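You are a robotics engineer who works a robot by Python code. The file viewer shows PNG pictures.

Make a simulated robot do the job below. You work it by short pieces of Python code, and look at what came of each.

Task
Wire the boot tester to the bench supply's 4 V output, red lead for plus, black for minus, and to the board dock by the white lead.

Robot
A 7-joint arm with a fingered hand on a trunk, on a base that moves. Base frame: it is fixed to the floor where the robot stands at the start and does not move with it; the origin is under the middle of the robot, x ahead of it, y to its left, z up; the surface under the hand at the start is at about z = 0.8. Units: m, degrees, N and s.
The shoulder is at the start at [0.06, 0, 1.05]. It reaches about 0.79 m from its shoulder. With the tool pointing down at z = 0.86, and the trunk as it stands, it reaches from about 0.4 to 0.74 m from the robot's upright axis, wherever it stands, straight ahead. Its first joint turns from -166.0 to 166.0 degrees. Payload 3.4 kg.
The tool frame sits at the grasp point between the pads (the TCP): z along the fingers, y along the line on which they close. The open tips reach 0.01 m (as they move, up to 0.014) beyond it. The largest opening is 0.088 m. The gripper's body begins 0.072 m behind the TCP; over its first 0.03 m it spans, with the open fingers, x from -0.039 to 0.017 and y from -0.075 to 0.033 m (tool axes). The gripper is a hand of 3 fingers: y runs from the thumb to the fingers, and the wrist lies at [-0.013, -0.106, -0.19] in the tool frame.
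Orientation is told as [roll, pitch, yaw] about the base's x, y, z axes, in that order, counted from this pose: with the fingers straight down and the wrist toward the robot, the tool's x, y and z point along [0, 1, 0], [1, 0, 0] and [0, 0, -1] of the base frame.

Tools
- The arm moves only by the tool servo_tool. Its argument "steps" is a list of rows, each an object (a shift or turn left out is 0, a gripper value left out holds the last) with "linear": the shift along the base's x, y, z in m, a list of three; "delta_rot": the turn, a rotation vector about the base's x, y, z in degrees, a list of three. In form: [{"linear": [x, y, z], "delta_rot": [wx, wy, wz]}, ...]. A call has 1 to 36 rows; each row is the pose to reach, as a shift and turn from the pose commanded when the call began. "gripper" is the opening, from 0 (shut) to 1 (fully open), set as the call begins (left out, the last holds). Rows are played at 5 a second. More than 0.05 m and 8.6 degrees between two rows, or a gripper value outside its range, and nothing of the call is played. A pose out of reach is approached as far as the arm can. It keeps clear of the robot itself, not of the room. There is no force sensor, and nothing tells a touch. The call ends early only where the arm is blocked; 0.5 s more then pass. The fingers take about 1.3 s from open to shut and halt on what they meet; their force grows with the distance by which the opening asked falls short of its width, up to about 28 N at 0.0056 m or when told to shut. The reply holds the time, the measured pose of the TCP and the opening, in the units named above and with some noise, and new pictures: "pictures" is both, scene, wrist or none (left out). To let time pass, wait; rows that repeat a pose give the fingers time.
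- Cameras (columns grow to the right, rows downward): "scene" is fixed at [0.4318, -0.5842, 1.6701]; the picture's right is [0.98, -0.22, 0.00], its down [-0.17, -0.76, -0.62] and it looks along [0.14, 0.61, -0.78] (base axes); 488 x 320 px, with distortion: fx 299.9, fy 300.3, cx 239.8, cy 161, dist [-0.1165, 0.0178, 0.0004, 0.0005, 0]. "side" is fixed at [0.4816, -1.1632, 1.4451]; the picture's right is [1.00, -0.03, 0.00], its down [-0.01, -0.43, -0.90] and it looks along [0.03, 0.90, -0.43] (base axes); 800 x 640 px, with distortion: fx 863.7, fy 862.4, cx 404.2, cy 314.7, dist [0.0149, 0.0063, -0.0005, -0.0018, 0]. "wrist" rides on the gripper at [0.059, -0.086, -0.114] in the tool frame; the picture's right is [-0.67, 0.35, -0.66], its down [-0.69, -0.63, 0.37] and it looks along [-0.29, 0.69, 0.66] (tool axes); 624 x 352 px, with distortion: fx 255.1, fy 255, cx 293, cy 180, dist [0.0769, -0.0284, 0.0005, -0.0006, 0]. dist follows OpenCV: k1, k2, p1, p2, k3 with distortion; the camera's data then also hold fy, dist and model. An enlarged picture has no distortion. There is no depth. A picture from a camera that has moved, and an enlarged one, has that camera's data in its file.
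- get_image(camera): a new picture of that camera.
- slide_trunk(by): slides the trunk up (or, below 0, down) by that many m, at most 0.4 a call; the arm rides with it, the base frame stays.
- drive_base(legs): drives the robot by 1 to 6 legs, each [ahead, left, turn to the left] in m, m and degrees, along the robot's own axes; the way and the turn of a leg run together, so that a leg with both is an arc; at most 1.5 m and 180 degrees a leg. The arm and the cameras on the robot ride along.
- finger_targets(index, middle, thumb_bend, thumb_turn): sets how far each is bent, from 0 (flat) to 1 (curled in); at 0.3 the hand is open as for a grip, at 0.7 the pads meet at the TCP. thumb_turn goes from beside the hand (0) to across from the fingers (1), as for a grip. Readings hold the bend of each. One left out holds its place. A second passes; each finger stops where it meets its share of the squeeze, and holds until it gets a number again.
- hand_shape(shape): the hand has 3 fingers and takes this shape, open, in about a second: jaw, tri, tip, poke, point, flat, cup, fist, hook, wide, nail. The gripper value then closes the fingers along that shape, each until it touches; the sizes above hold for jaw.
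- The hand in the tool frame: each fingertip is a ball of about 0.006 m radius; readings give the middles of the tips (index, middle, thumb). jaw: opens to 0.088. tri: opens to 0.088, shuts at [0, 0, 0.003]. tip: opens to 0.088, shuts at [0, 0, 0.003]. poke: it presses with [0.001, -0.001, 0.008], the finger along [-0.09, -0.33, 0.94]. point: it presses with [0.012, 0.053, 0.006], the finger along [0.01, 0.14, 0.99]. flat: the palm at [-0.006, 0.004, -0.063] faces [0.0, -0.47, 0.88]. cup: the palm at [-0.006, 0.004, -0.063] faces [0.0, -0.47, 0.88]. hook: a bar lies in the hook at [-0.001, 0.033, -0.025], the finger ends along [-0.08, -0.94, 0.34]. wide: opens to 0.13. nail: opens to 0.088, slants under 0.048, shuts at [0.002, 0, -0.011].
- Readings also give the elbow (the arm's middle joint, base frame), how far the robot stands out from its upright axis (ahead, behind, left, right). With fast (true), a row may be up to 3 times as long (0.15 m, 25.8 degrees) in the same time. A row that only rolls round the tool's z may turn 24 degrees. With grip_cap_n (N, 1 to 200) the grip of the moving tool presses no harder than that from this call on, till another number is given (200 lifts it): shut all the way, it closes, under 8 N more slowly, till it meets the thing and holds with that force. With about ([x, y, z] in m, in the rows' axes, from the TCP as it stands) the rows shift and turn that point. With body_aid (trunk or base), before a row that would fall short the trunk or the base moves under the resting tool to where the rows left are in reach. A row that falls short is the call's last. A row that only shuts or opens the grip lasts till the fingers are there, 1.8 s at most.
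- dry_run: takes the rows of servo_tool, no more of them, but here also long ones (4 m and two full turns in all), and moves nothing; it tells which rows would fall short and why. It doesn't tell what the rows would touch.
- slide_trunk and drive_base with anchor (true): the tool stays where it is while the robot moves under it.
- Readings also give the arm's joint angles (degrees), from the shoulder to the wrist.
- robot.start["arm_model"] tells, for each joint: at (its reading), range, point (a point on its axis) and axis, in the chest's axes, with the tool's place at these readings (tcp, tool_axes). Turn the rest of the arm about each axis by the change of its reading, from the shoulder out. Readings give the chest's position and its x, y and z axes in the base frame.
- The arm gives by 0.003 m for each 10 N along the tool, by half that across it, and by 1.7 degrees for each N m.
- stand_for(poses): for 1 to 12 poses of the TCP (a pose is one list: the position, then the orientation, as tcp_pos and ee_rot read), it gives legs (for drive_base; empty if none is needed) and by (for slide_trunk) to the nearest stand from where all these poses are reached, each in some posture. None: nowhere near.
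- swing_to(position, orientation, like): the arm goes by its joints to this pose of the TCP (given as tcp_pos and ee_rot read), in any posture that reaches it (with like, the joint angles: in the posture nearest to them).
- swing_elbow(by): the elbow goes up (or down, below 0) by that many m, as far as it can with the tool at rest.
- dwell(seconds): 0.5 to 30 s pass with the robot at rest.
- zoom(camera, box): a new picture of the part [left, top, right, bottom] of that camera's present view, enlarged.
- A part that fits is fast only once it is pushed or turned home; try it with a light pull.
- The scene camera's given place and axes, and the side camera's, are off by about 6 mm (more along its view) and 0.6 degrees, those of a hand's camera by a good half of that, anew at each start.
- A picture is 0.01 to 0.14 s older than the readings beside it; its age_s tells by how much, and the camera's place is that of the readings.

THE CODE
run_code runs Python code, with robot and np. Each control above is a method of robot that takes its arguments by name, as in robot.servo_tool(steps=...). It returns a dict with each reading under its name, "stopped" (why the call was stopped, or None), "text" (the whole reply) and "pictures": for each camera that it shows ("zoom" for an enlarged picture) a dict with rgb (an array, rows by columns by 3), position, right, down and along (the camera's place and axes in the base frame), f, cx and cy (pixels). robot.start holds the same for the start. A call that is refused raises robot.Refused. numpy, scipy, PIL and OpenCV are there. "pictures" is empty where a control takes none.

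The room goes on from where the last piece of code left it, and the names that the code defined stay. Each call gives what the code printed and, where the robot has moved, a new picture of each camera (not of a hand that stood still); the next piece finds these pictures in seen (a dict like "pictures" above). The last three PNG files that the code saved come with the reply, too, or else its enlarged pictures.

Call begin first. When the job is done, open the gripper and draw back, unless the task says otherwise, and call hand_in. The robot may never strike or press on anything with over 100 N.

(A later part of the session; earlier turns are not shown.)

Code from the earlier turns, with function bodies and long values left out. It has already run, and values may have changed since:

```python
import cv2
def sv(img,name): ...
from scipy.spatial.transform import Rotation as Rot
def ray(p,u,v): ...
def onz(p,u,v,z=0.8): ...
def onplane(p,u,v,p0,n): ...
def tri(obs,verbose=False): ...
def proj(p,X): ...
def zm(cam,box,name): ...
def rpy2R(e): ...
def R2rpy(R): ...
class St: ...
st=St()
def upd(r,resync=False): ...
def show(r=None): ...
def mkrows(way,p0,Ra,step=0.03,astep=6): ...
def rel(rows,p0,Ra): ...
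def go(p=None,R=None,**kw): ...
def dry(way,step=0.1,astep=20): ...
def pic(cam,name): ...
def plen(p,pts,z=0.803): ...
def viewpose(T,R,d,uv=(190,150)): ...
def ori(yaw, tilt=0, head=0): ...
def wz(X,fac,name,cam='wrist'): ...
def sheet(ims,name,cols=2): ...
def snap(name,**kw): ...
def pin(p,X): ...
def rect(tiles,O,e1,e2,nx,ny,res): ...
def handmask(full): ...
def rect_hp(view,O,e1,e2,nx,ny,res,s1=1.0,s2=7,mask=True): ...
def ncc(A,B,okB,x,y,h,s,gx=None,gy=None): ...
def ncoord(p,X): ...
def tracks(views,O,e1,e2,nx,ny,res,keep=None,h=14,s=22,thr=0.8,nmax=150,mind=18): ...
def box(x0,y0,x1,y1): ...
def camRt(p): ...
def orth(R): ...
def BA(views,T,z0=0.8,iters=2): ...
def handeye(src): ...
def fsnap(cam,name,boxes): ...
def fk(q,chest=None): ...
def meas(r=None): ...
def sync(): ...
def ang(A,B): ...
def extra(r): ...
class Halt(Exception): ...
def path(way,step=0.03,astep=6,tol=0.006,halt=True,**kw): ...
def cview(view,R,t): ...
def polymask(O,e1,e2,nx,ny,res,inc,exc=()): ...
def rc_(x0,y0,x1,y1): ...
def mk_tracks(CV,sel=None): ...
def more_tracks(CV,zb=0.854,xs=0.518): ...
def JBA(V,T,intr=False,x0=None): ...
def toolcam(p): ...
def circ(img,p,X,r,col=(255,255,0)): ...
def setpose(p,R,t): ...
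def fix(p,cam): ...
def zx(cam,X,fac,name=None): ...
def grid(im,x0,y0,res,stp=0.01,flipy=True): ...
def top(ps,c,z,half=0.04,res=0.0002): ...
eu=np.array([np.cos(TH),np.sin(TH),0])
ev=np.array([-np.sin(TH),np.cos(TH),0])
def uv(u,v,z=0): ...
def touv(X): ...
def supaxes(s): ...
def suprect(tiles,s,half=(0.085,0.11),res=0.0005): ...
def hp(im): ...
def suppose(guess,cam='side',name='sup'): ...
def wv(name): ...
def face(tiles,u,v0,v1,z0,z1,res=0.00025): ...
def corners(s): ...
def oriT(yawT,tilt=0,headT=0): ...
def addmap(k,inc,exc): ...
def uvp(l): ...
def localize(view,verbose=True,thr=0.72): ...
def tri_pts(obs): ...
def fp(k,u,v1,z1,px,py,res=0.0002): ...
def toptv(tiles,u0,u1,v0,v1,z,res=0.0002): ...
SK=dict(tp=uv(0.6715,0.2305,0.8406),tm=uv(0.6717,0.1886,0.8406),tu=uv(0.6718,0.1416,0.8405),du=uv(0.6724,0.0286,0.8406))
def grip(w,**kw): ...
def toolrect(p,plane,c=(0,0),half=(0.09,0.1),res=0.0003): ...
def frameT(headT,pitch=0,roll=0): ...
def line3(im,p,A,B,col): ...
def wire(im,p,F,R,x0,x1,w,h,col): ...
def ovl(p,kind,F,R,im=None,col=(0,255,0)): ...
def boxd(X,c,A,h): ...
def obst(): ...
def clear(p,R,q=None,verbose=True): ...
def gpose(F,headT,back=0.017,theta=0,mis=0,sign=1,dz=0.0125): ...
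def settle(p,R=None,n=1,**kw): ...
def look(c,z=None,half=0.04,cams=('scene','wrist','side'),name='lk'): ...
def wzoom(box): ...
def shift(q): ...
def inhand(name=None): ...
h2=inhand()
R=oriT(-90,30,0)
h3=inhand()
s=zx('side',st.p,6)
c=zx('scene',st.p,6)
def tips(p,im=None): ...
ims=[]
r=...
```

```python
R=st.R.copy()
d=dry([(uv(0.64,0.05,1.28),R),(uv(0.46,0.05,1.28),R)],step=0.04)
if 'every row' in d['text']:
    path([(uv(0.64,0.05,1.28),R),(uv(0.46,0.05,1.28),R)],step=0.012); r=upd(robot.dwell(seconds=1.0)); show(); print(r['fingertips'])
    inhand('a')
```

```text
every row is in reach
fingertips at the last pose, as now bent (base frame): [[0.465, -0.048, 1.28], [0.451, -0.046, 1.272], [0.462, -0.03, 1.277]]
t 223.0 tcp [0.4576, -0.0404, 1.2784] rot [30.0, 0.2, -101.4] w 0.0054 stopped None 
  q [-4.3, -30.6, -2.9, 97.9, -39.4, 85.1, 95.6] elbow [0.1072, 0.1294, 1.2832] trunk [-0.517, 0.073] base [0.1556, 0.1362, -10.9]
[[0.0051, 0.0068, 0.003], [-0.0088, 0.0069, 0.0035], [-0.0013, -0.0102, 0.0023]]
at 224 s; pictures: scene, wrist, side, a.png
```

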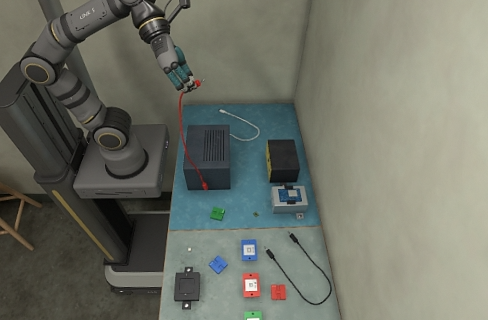

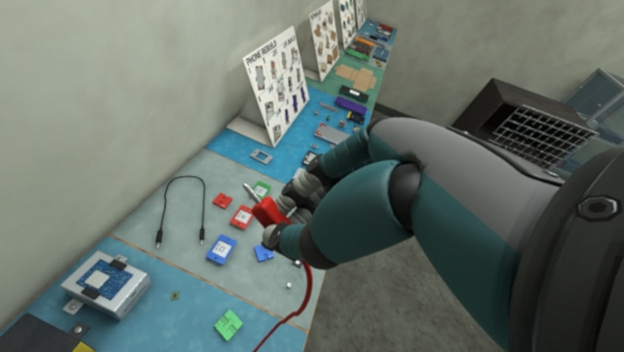

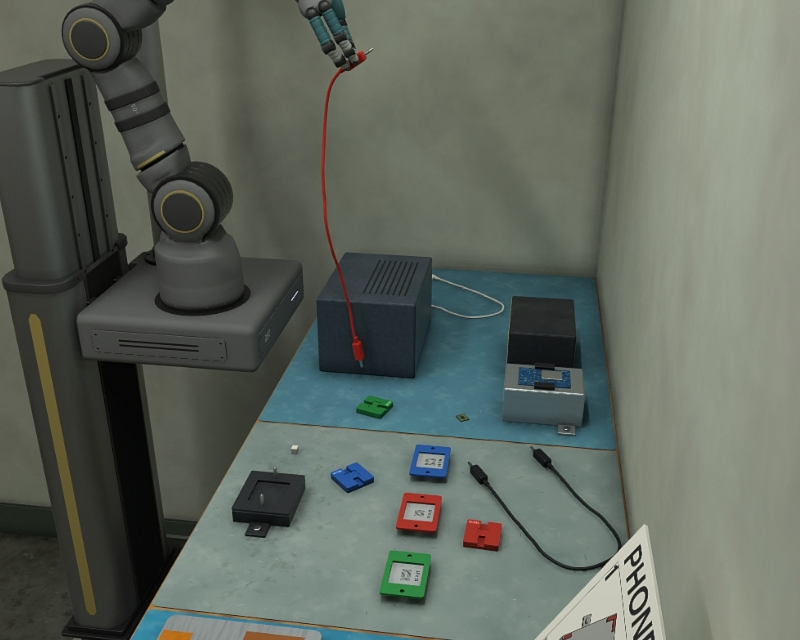

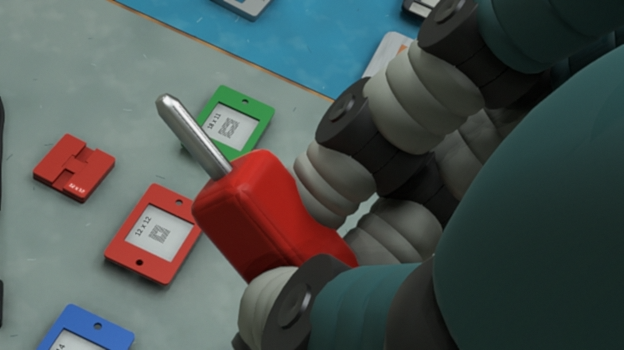

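```python
def redlow(p):
    im=p['rgb'].astype(int); m=(im[...,0]>90)&(im[...,0]>2.2*im[...,1])&(im[...,0]>2.2*im[...,2]); m[385:]=0; m[:300]=0; m[:,480:]=0
    ys,xs=np.nonzero(m); k=ys>ys.max()-12; return xs[k].mean(),ys.max()
robot.dwell(seconds=5)
for i in range(5):
    upd(robot.dwell(seconds=0.5)); p=fix(robot.get_image(camera='side')['pictures']['side'],'side'); u_,v_=redlow(p); print(touv(onplane(p,u_,v_,uv(0,0.05),ev)))
print(st.last['gripper_width'])
```

```text
[0.4184 0.05   0.8442]
[0.4184 0.05   0.8442]
[0.4183 0.05   0.8459]
[0.4184 0.05   0.8442]
[0.4182 0.05   0.8442]
0.0047
at 234 s; pictures: scene, wrist, side
```

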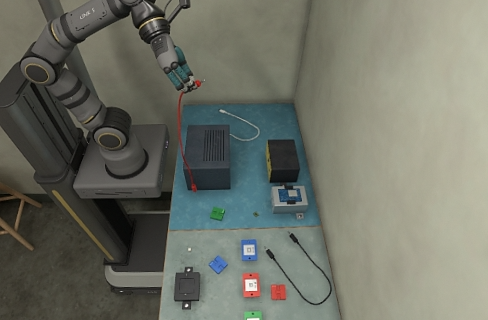

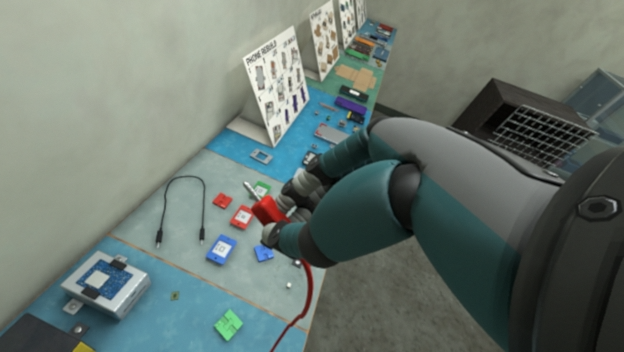

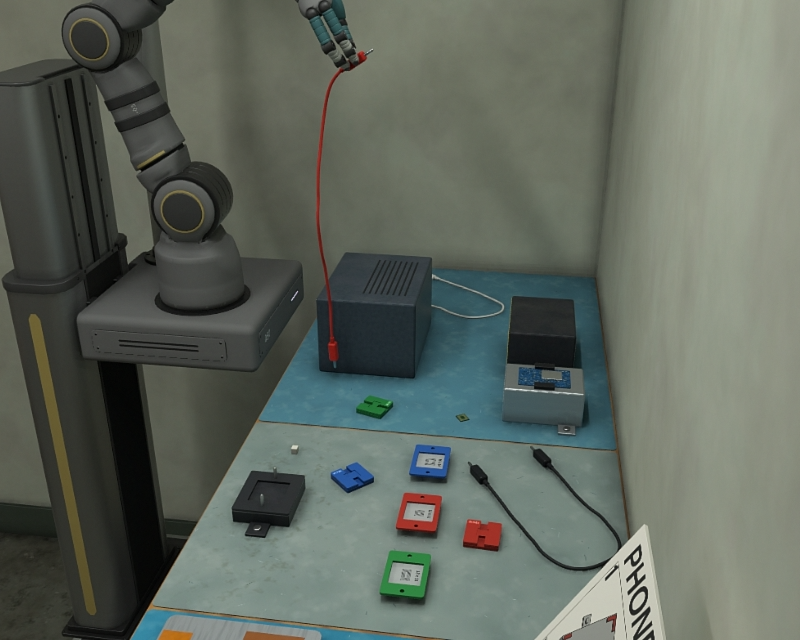

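```python
path([(uv(0.445,0.052,1.278),None),(uv(0.445,0.052,1.243),None)],step=0.005)
path([(uv(0.53,0.055,1.222),None),(uv(0.61,0.06,1.16),None)],step=0.012); r=upd(robot.dwell(seconds=0.5)); show()
zx('side',uv(0.5,0.05,0.95),1.8,'b')
```

```text
t 241.9 tcp [0.6101, -0.0603, 1.1596] rot [29.9, 0.1, -101.4] w 0.0041 stopped None 
  q [-1.4, -5.3, -0.6, 99.3, -42.6, 64.3, 113.0] elbow [0.2224, 0.1167, 1.3081] trunk [-0.517, 0.073] base [0.1556, 0.1362, -10.9]
at 242 s; pictures: scene, wrist, side, b.png
```

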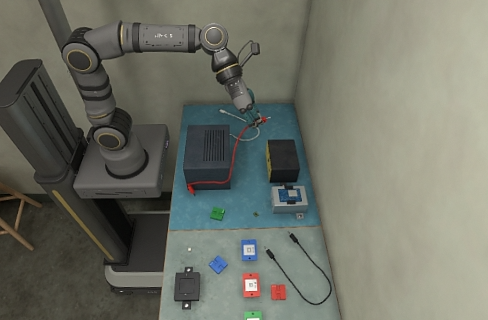

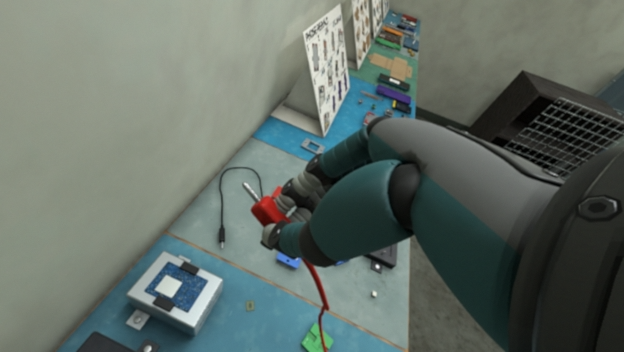

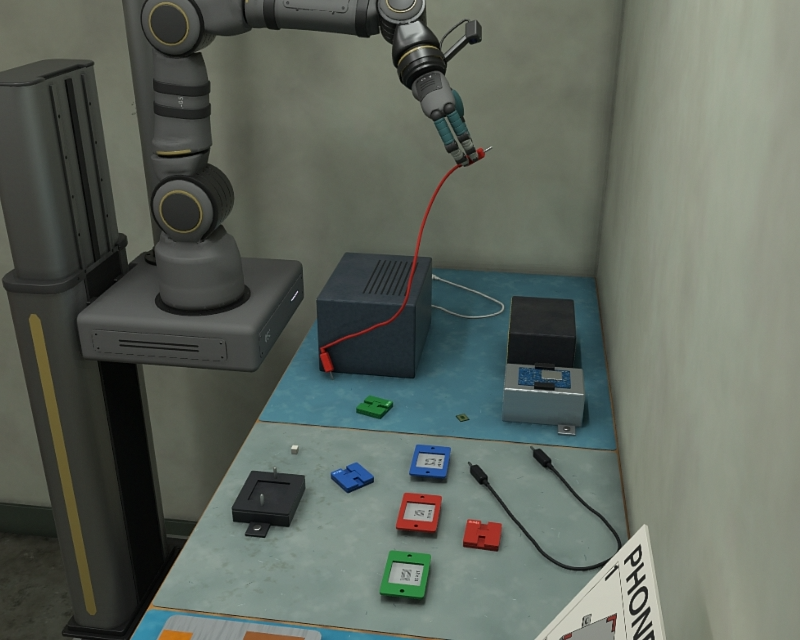

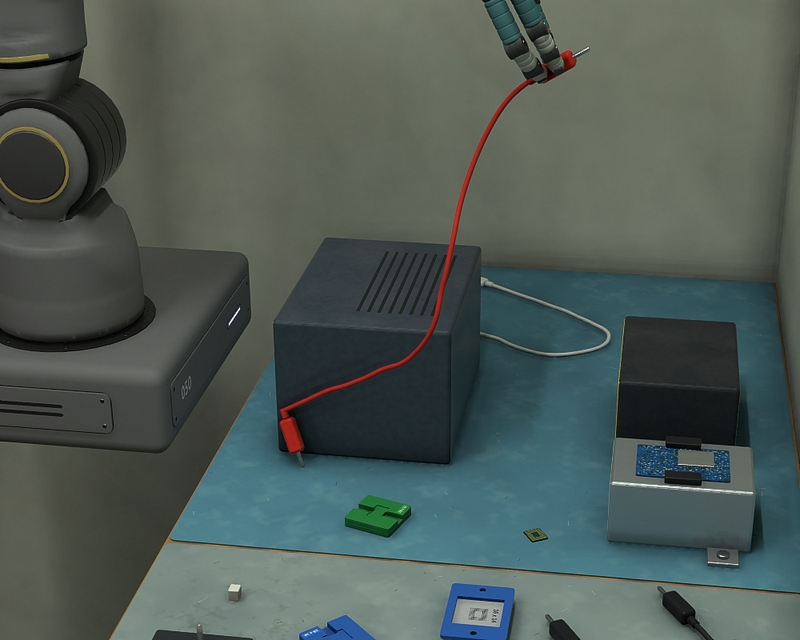

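```python
path([(uv(0.69,0.065,1.14),None),(uv(0.70,0.075,1.07),oriT(-90,15,0))],step=0.012,astep=3); r=upd(robot.dwell(seconds=0.5)); show()
zx('side',uv(0.53,0.05,0.92),2,'b')
```

```text
t 245.5 tcp [0.7005, -0.061, 1.068] rot [15.3, 0.3, -101.1] w 0.0046 stopped None 
  q [-2.2, 25.6, 0.2, 73.5, -39.6, 72.5, 107.4] elbow [0.3527, 0.0993, 1.2648] trunk [-0.517, 0.073] base [0.1556, 0.1362, -10.9]
at 246 s; pictures: scene, wrist, side, b.png
```

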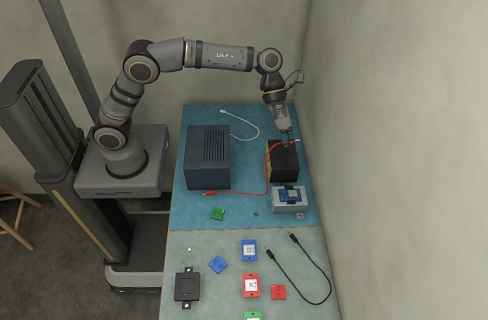

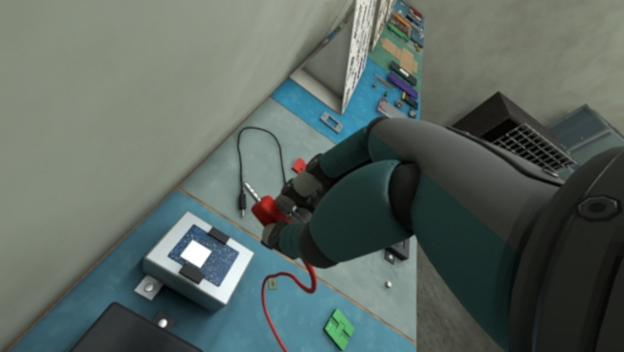

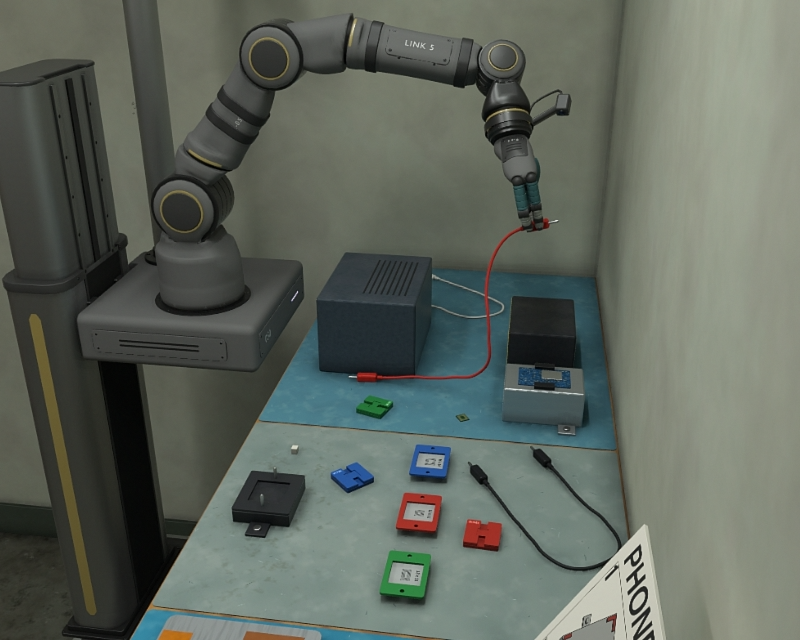

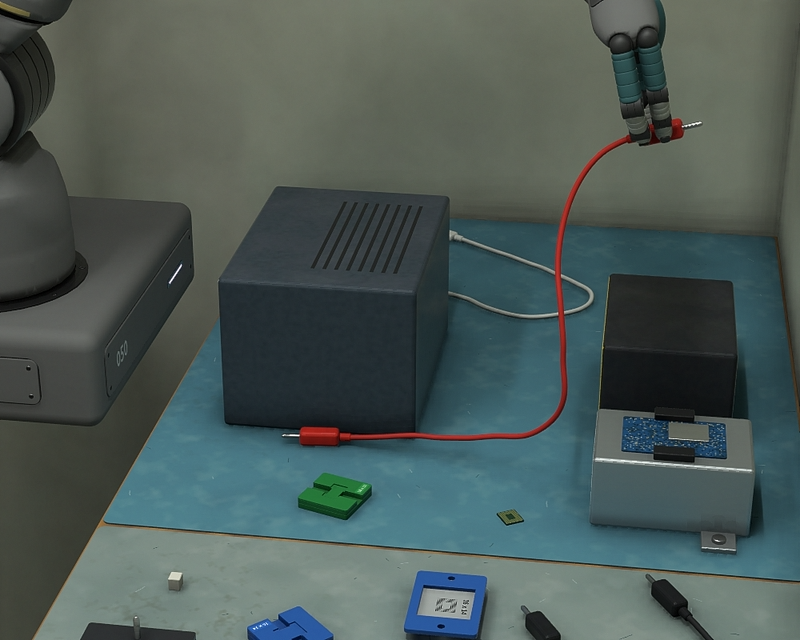

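```python
path([(uv(0.68,0.18,1.02),oriT(-90,8,0)),(uv(0.635,0.25,0.95),oriT(-90,6,0)),(uv(0.625,0.235,0.88),None)],step=0.012,astep=3); r=upd(robot.dwell(seconds=1)); show(); print(r['fingertips']); clear(st.p,st.R,r['joint angles'])
def views(X=None,fs=6,fc=6):
    X=meas()[0]+meas()[1]@np.array([0.012,0,0.005]) if X is None else X
    return dict(w=zx('wrist',X,6),s=zx('side',X,fs),c=zx('scene',X,fc))
def crop(p,X,hw,hh,k):
    u,v=proj(p,X)[0]; x0,y0=int(round(u-hw)),int(round(v-hh)); H,W=p['rgb'].shape[:2]; x0=min(max(x0,0),W-2*hw); y0=min(max(y0,0),H-2*hh)
    q=dict(p); q['rgb']=cv2.resize(p['rgb'][y0:y0+2*hh,x0:x0+2*hw],None,fx=k,fy=k,interpolation=cv2.INTER_CUBIC); q['f']=p['f']*k; q['cx']=(p['cx']-x0+0.5)*k-0.5; q['cy']=(p['cy']-y0+0.5)*k-0.5; return q
def views(X=None):
    X=meas()[0]+meas()[1]@np.array([0.016,0,0.005]) if X is None else X
    return dict(w=crop(zx('wrist',X,5),X,240,160,1.25),s=crop(zx('side',X,6),X,150,100,2),c=crop(zx('scene',X,6),X,75,50,4))
vw=views(); sheet([vw[k]['rgb'] for k in 'wsc'],'ov',cols=3)
```

```text
t 252.6 tcp [0.6568, 0.1089, 0.879] rot [6.1, 0.2, -101.3] w 0.0046 stopped None 
  q [-21.2, 36.3, 3.0, 92.1, -40.3, 69.3, 136.9] elbow [0.3884, 0.1547, 1.2342] trunk [-0.517, 0.073] base [0.1556, 0.1362, -10.9]
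[[0.0054, 0.0078, 0.0036], [-0.0088, 0.0069, 0.0035], [-0.0002, -0.0102, 0.0025]]
clear {'sup': (0.06, 'h7'), 'tes': (0.045, 'h0')}
at 253 s; pictures: scene, wrist, side, ov.png
```

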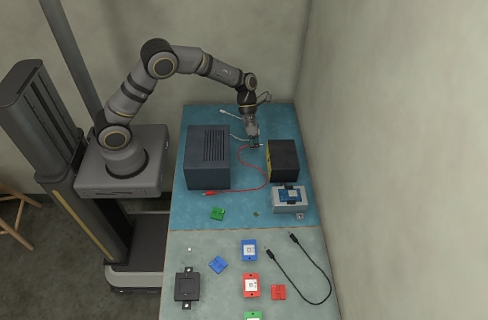

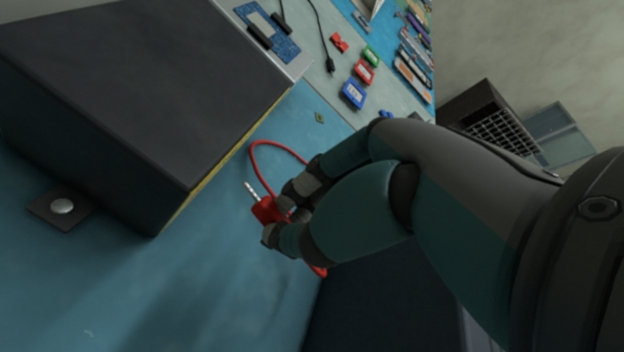

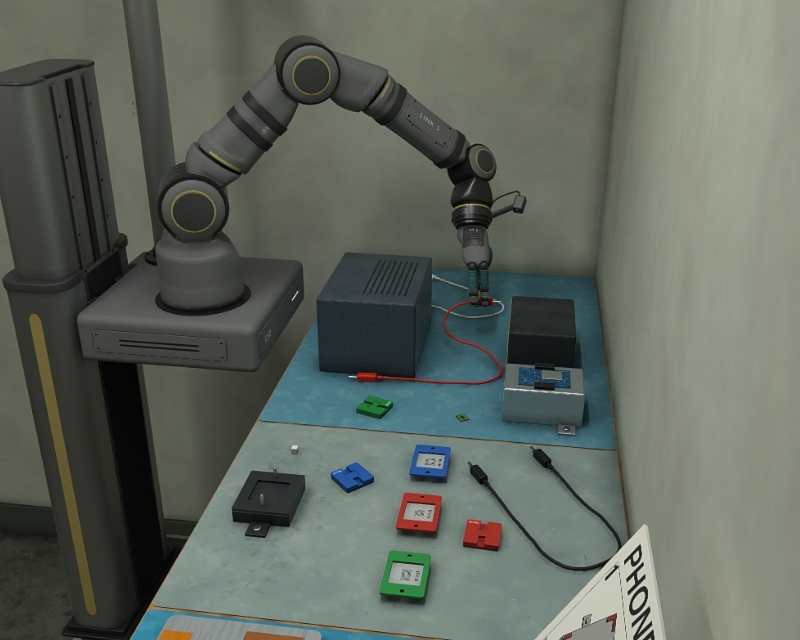

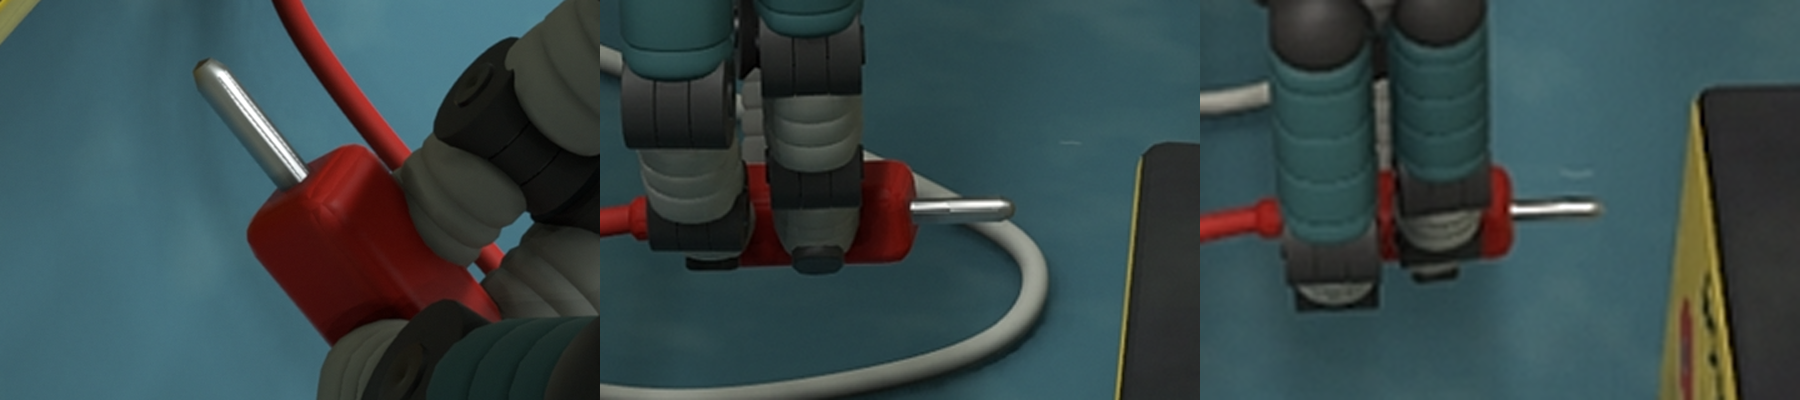

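```python
TILES=((0,0,208,117),(104,58,312,175),(0,117,208,234),(104,150,312,267),(190,0,398,117),(0,235,208,352),(150,235,358,352))
def wloc(verbose=True):
    "true wrist camera pose, from the mat"
    full=fix(robot.get_image(camera='wrist')['pictures']['wrist'],'wrist')
    ts=[fix(robot.zoom(camera='wrist',box=list(b))['pictures']['zoom'],'wrist') for b in TILES]
    v=localize(dict(full=full,tiles=ts,wrist=True),verbose); return camRt(v['full'])
def pinfit(vw,tip,base,keys='wsc'):
    T,e=tri([(vw[k],*tip[i]) for i,k in enumerate(keys)]); B,e2=tri([(vw[k],*base[i]) for i,k in enumerate(keys)])
    d=touv(T-B); L=np.linalg.norm(d)
    print('tip',touv(T),(e*1e3).round(2),'base',touv(B),(e2*1e3).round(2),'len',round(L*1e3,1),'head',np.degrees(np.arctan2(d[1],d[0])).round(1),'pitch',np.degrees(np.arcsin(d[2]/L)).round(1))
    return T,B
tip=[(203,66),(414,209),(403,209)]; base=[(292,179),(311,207),(311,209)]
T,B=pinfit(vw,tip,base)
Rc,tc=wloc(); vw['w']=setpose(vw['w'],Rc,tc); T,B=pinfit(vw,tip,base)
t,R=meas(); print('tool',R.T@(T-t),R.T@(B-t))
print(sv(vw['w']['rgb'],'a.png'))
```

```text
tip [0.6554 0.2286 0.8772] [0.66 0.41 0.25] base [0.642  0.2306 0.8754] [0.07 0.12 0.1 ] len 13.7 head -8.7 pitch 7.4
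loc n 26 in 17 rot [-0.01 -0.01  0.04] t [ 0.45 -0.07  0.37]
tip [0.6556 0.2284 0.8773] [0.31 0.26 0.08] base [0.6421 0.2305 0.8755] [0.37 0.22 0.16] len 13.7 head -8.7 pitch 7.4
tool [0.0313 0.0037 0.0051] [0.0177 0.0017 0.0054]
None
at 253 s; pictures: a.png
```

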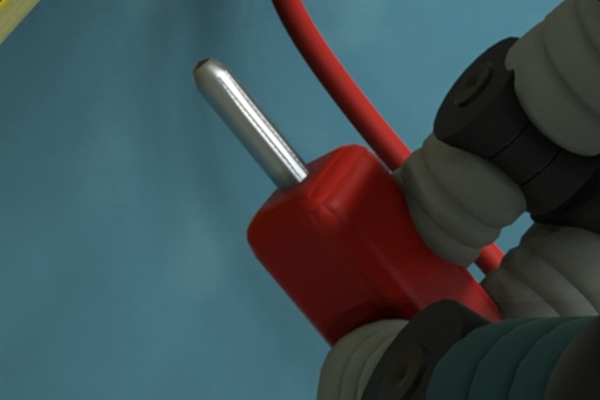

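```python
def align(d,headT=0,pitch=0):
    t=frameT(headT,pitch)[:,0]; d=d/np.linalg.norm(d); ax=np.cross(d,t); s=np.linalg.norm(ax)
    return Rot.from_rotvec(ax/s*np.arcsin(s)).as_matrix() if s>1e-9 else np.eye(3)
def movepoint(X,Xt,dR=np.eye(3),**kw):
    "shift and turn the hand so that the point X, riding with it, gets to Xt"
    t,R=meas(); dp=np.array(Xt)+dR@(t-X)-t
    return go(st.p+dp,dR@st.R,**kw)
def mark(q,X,r=0.0017,col=(0,255,0)):
    im=q['rgb'].copy(); 
    for x in np.atleast_2d(X): circ(im,q,x,r,col)
    return im
dR=align(T-B,-2,2); movepoint(T,SK['tp']-0.005*eu,dR,step=0.008,astep=2); r=upd(robot.dwell(seconds=1)); show(); print(r['fingertips']); clear(st.p,st.R,r['joint angles'])
vw=views(); Rc,tc=wloc(); vw['w']=setpose(vw['w'],Rc,tc)
sheet([mark(vw[k],SK['tp']) for k in 'wsc'],'ov',cols=3)
```

```text
t 255.9 tcp [0.6683, 0.1076, 0.845] rot [0.5, 0.2, -94.6] w 0.0046 stopped None 
  q [-19.7, 42.8, 3.6, 87.6, -41.3, 67.4, 128.9] elbow [0.4087, 0.1527, 1.2101] trunk [-0.517, 0.073] base [0.1556, 0.1362, -10.9]
[[0.0054, 0.0078, 0.0036], [-0.0088, 0.0069, 0.0035], [-0.0002, -0.0102, 0.0025]]
clear {'sup': (0.059, 'h8'), 'tes': (0.019, 'h0')}
localize: few 0
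at 256 s; pictures: scene, wrist, side, ov.png
```

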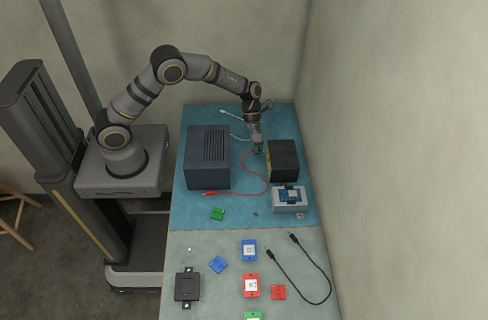

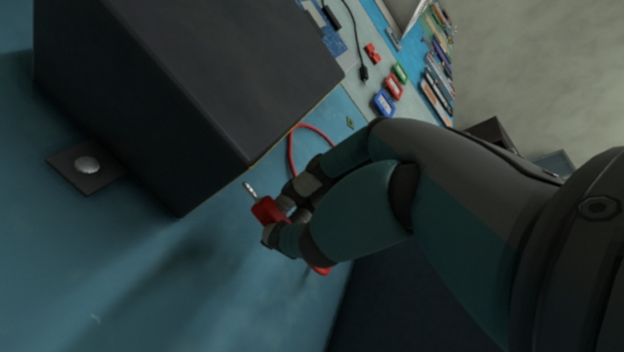

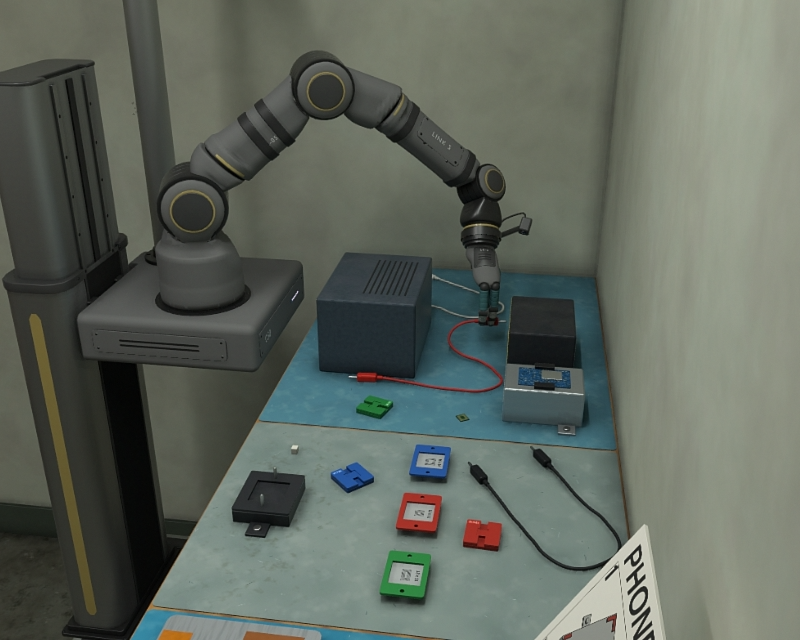

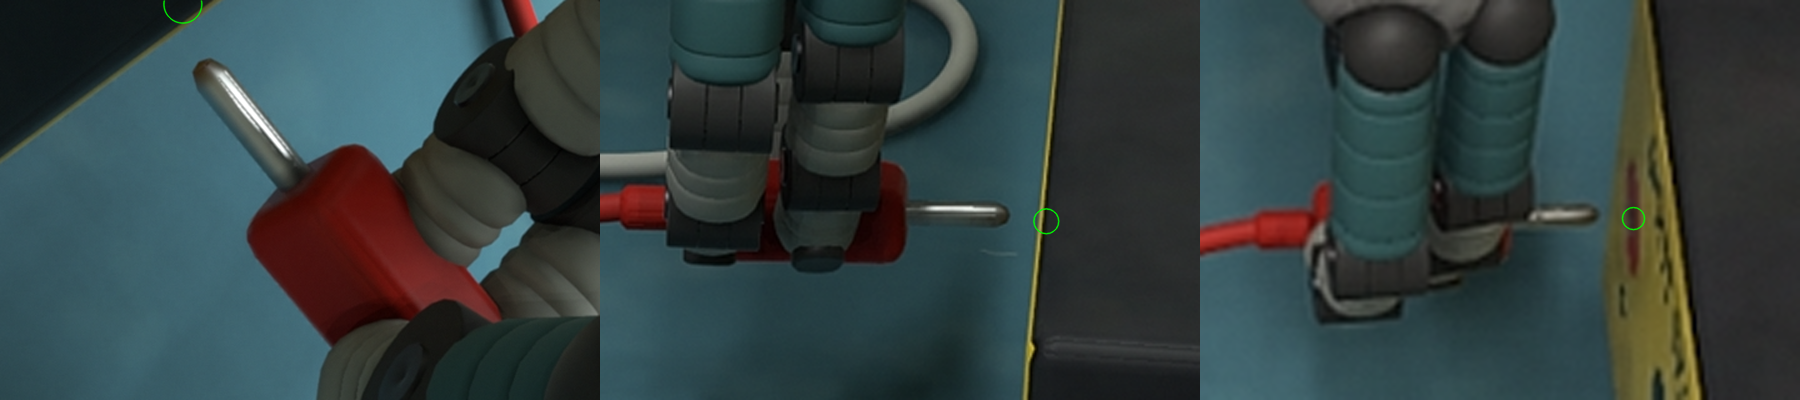

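```python
tip=[(203,66),(409,215),(399,213)]
for keys in ('wsc','sc','ws','wc'):
    X,e=tri([(vw[k],*tip['wsc'.index(k)]) for k in keys]); print(keys,((touv(X)-touv(SK['tp']))*1e3).round(2),(e*1e3).round(2))
t,R=meas(); print(R.T@(X-t))
```

```text
wsc [-5.14  2.18 -0.79] [0.24 0.24 0.29]
sc [-5.08  1.29 -0.13] [0.04 0.04]
ws [-5.2   2.44 -0.64] [0.13 0.13]
wc [-5.18  2.09 -1.04] [0.2 0.2]
[0.0305 0.004  0.0057]
at 256 s; pictures: none, as the robot has not moved
```

```python
TIP_T=np.array([0.0311,0.0039,0.0053])
def nudge(du=0,dv=0,dz=0,**kw):
    r=go(st.p+uv(du,dv,dz)*1e-3,**kw); return upd(robot.dwell(seconds=0.5))
def patchfind(q0,uv0,q1,h=22,s=70):
    g0=q0['rgb'].astype(np.float32);g1=q1['rgb'].astype(np.float32); x,y=int(round(uv0[0])),int(round(uv0[1]))
    T=g0[y-h:y+h+1,x-2*h:x+h//2]; c=cv2.matchTemplate(g1,T,cv2.TM_CCOEFF_NORMED); i,j=np.unravel_index(c.argmax(),c.shape)
    return (j+2*h+uv0[0]-x,i+h+uv0[1]-y),c[i,j]
vw0=vw; tip0=tip
def remeasure(sk,draw=True):
    global vw
    vw=views(); tp=[]
    for i,k in enumerate('wsc'):
        a,sc=patchfind(vw0[k],tip0[i],vw[k]); tp.append(a); print(k,a,round(float(sc),2),end=' ')
    print()
    for keys in ('wsc','sc'):
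        X,e=tri([(vw[k],*tp['wsc'.index(k)]) for k in keys]); print(keys,((touv(X)-touv(sk))*1e3).round(2),(e*1e3).round(2))
    t,R=meas(); print('by reading',((touv(t+R@TIP_T)-touv(sk))*1e3).round(2))
    ims=[mark(vw[k],sk) for k in 'wsc']
    for im,a in zip(ims,tp): cv2.drawMarker(im,(int(a[0]),int(a[1])),(255,0,255),0,7,1)
    sheet(ims,'ov',cols=3)
nudge(3,-1.8,0.5); remeasure(SK['tp'])
```

```text
w (np.int64(259), np.int64(219)) 0.78 s (np.int64(414), np.int64(218)) 0.93 c (np.int64(391), np.int64(215)) 0.81 
wsc [-7.85  3.07 -1.69] [9.07 5.15 4.21]
sc [-3.52 -0.24 -0.31] [0.93 0.93]
by reading [-2.66 -1.03  0.76]
at 257 s; pictures: scene, wrist, side, ov.png
```

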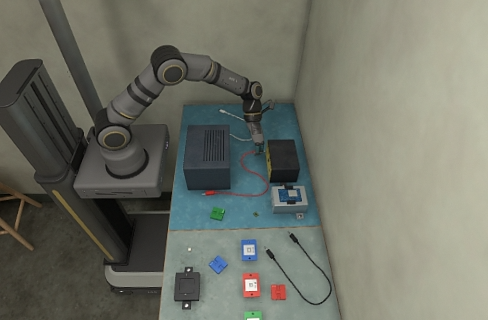

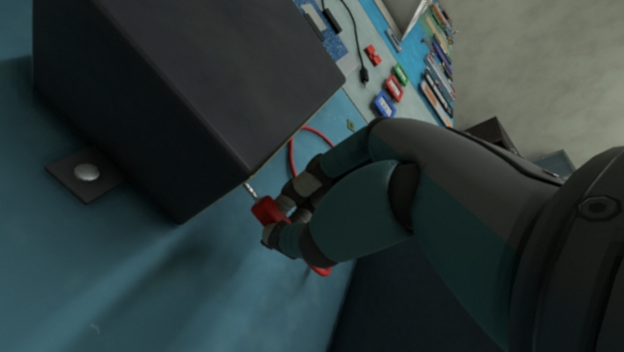

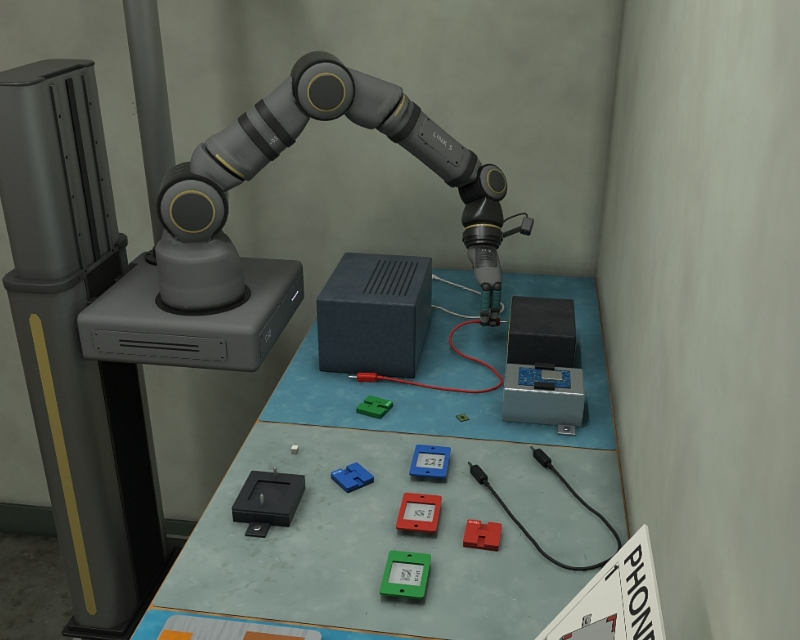

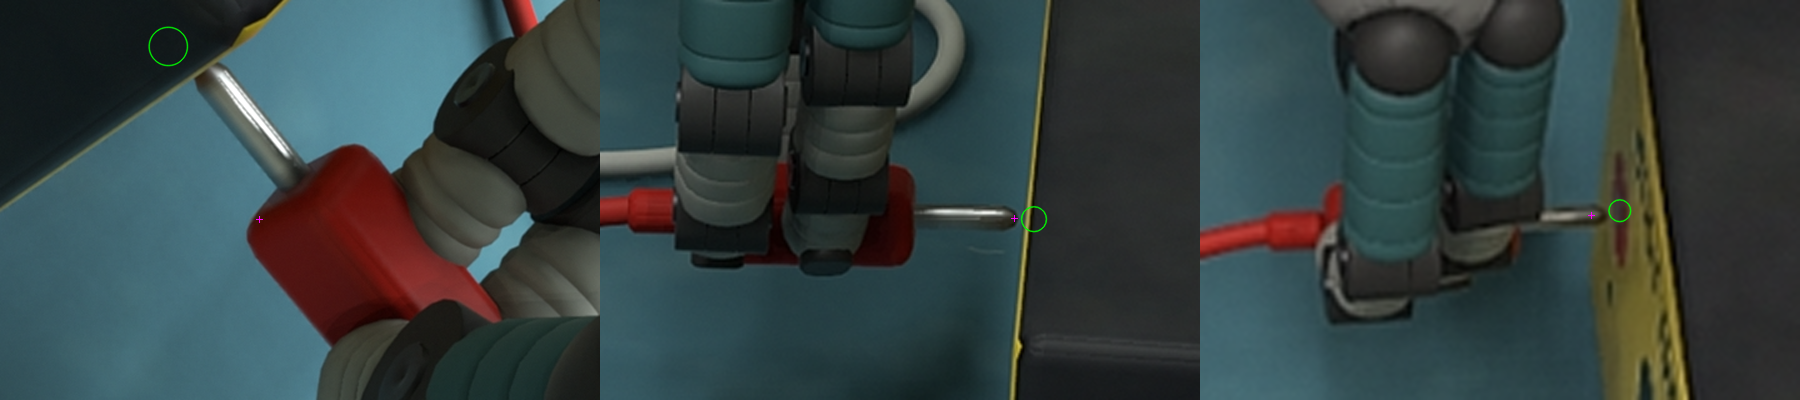

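```python
def subpix(c):
    i,j=np.unravel_index(c.argmax(),c.shape); i=min(max(i,1),c.shape[0]-2); j=min(max(j,1),c.shape[1]-2)
    return j+0.5*(c[i,j-1]-c[i,j+1])/(c[i,j-1]-2*c[i,j]+c[i,j+1]-1e-9), i+0.5*(c[i-1,j]-c[i+1,j])/(c[i-1,j]-2*c[i,j]+c[i+1,j]-1e-9), c[i,j]
def setref(v,tips,boxes):
    global vw0,tip0,box0; vw0,tip0,box0=v,tips,boxes
def remeasure(sk,name='ov',quiet=False):
    global vw
    vw=views(); tp=[tip0[0]]
    for i,k in ((1,'s'),(2,'c')):
        x0,y0,x1,y1=box0[i-1]; c=cv2.matchTemplate(vw[k]['rgb'],vw0[k]['rgb'][y0:y1,x0:x1],cv2.TM_CCOEFF_NORMED); x,y,sc=subpix(c)
        tp.append((tip0[i][0]+x-x0,tip0[i][1]+y-y0))
        if sc<0.85: print('weak match',k,sc)
    out={}
    for keys in ('wsc','sc'):
        X,e=tri([(vw[k],*tp['wsc'.index(k)]) for k in keys]); out[keys]=(touv(X)-touv(sk))*1e3
    t,R=meas(); out['rd']=(touv(t+R@TIP_T)-touv(sk))*1e3
    est=0.5*out['sc']+0.3*out['wsc']+0.2*out['rd']
    print({k:v.round(2).tolist() for k,v in out.items()},'est',est.round(2))
    ims=[mark(vw[k],sk) for k in 'wsc']
    for im,a in zip(ims,tp): cv2.drawMarker(im,(int(round(a[0])),int(round(a[1]))),(255,0,255),0,7,1)
    sheet(ims,name,cols=3); return est
setref(vw,[(203,66),(417,219),(406,214.3)],[(90,70,300,250),(130,80,330,290)])
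e=remeasure(SK['tp'])
for it in range(4):
    if np.hypot(e[1],e[2])<0.4: break
    nudge(0,-0.7*e[1],-0.7*e[2]); e=remeasure(SK['tp'])
```

```text
{'wsc': [-2.61, -1.15, 0.41], 'sc': [-2.2, -1.02, 0.26], 'rd': [-2.66, -1.03, 0.76]} est [-2.41 -1.06  0.41]
{'wsc': [-3.18, -0.43, 1.17], 'sc': [-2.58, 0.18, 0.63], 'rd': [-3.58, -0.5, 1.36]} est [-2.96 -0.14  0.94]
{'wsc': [-2.88, -0.4, 0.5], 'sc': [-2.45, -0.07, 0.19], 'rd': [-3.06, -1.11, -0.14]} est [-2.7  -0.38  0.22]
{'wsc': [-2.87, -0.4, 0.51], 'sc': [-2.43, -0.07, 0.21], 'rd': [-3.06, -1.11, -0.14]} est [-2.69 -0.38  0.23]
{'wsc': [-3.09, 0.77, -0.09], 'sc': [-2.48, 1.42, -0.65], 'rd': [-3.56, 0.42, -0.24]} est [-2.88  1.02 -0.4 ]
at 261 s; pictures: scene, wrist, side, ov.png
```

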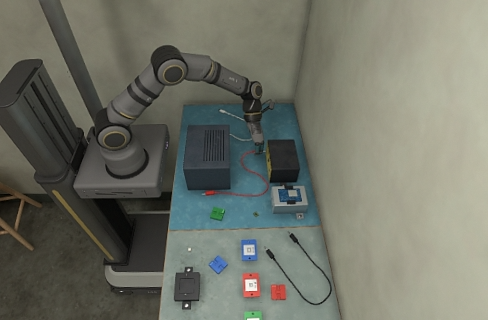

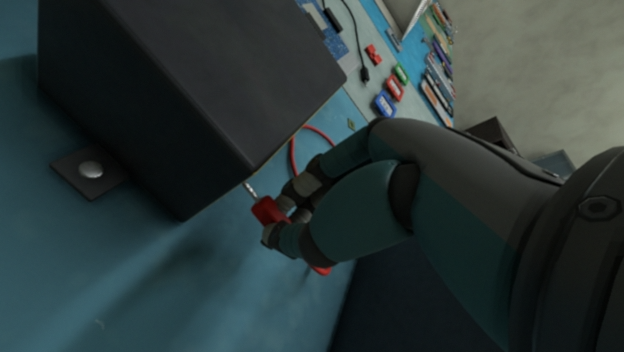

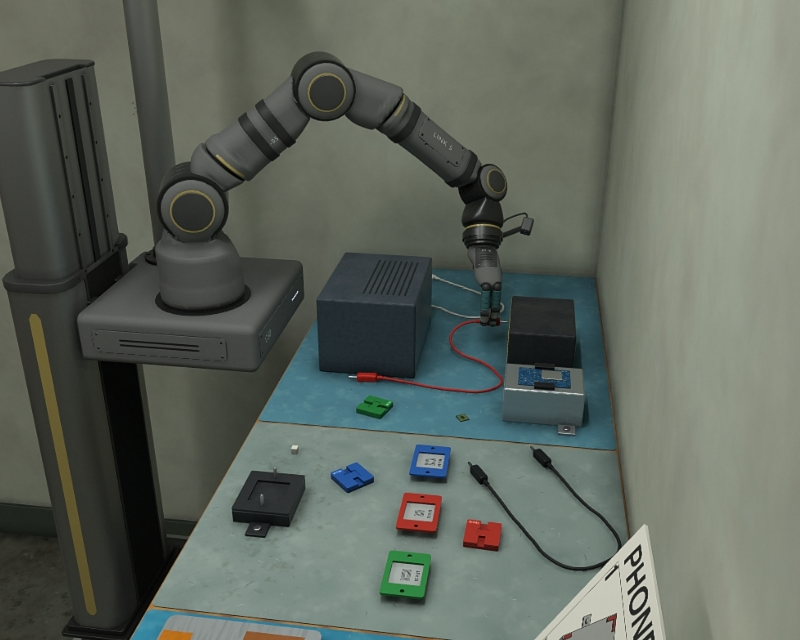

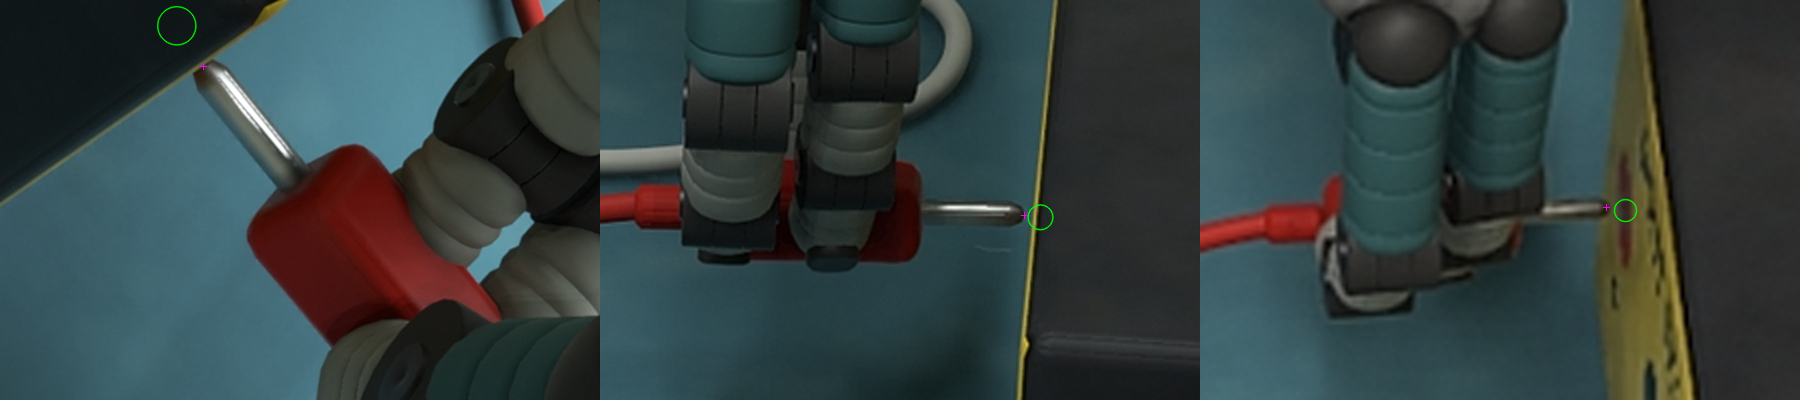

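```python
nudge(1.5,-0.7,0.2); e=remeasure(SK['tp'],'o1')
nudge(2,-0.4*e[1],-0.4*e[2]); e=remeasure(SK['tp'],'o2')
nudge(2.5,0,0); e=remeasure(SK['tp'],'o3'); print(st.last['fingertips'])
```

```text
{'wsc': [-1.94, -0.05, 0.19], 'sc': [-1.44, 0.31, -0.14], 'rd': [-2.11, 0.3, 0.86]} est [-1.72  0.2   0.16]
{'wsc': [-0.12, -0.52, -0.24], 'sc': [0.35, 0.43, -1.01], 'rd': [-0.17, -0.24, 0.46]} est [ 0.11  0.01 -0.48]
{'wsc': [3.31, -0.65, -0.52], 'sc': [3.5, -0.29, -0.82], 'rd': [3.67, -1.12, -0.84]} est [ 3.48 -0.57 -0.74]
[[0.0054, 0.0078, 0.0036], [-0.0088, 0.0069, 0.0035], [-0.0002, -0.0102, 0.0025]]
at 264 s; pictures: scene, wrist, side, o1.png, o2.png, o3.png
```

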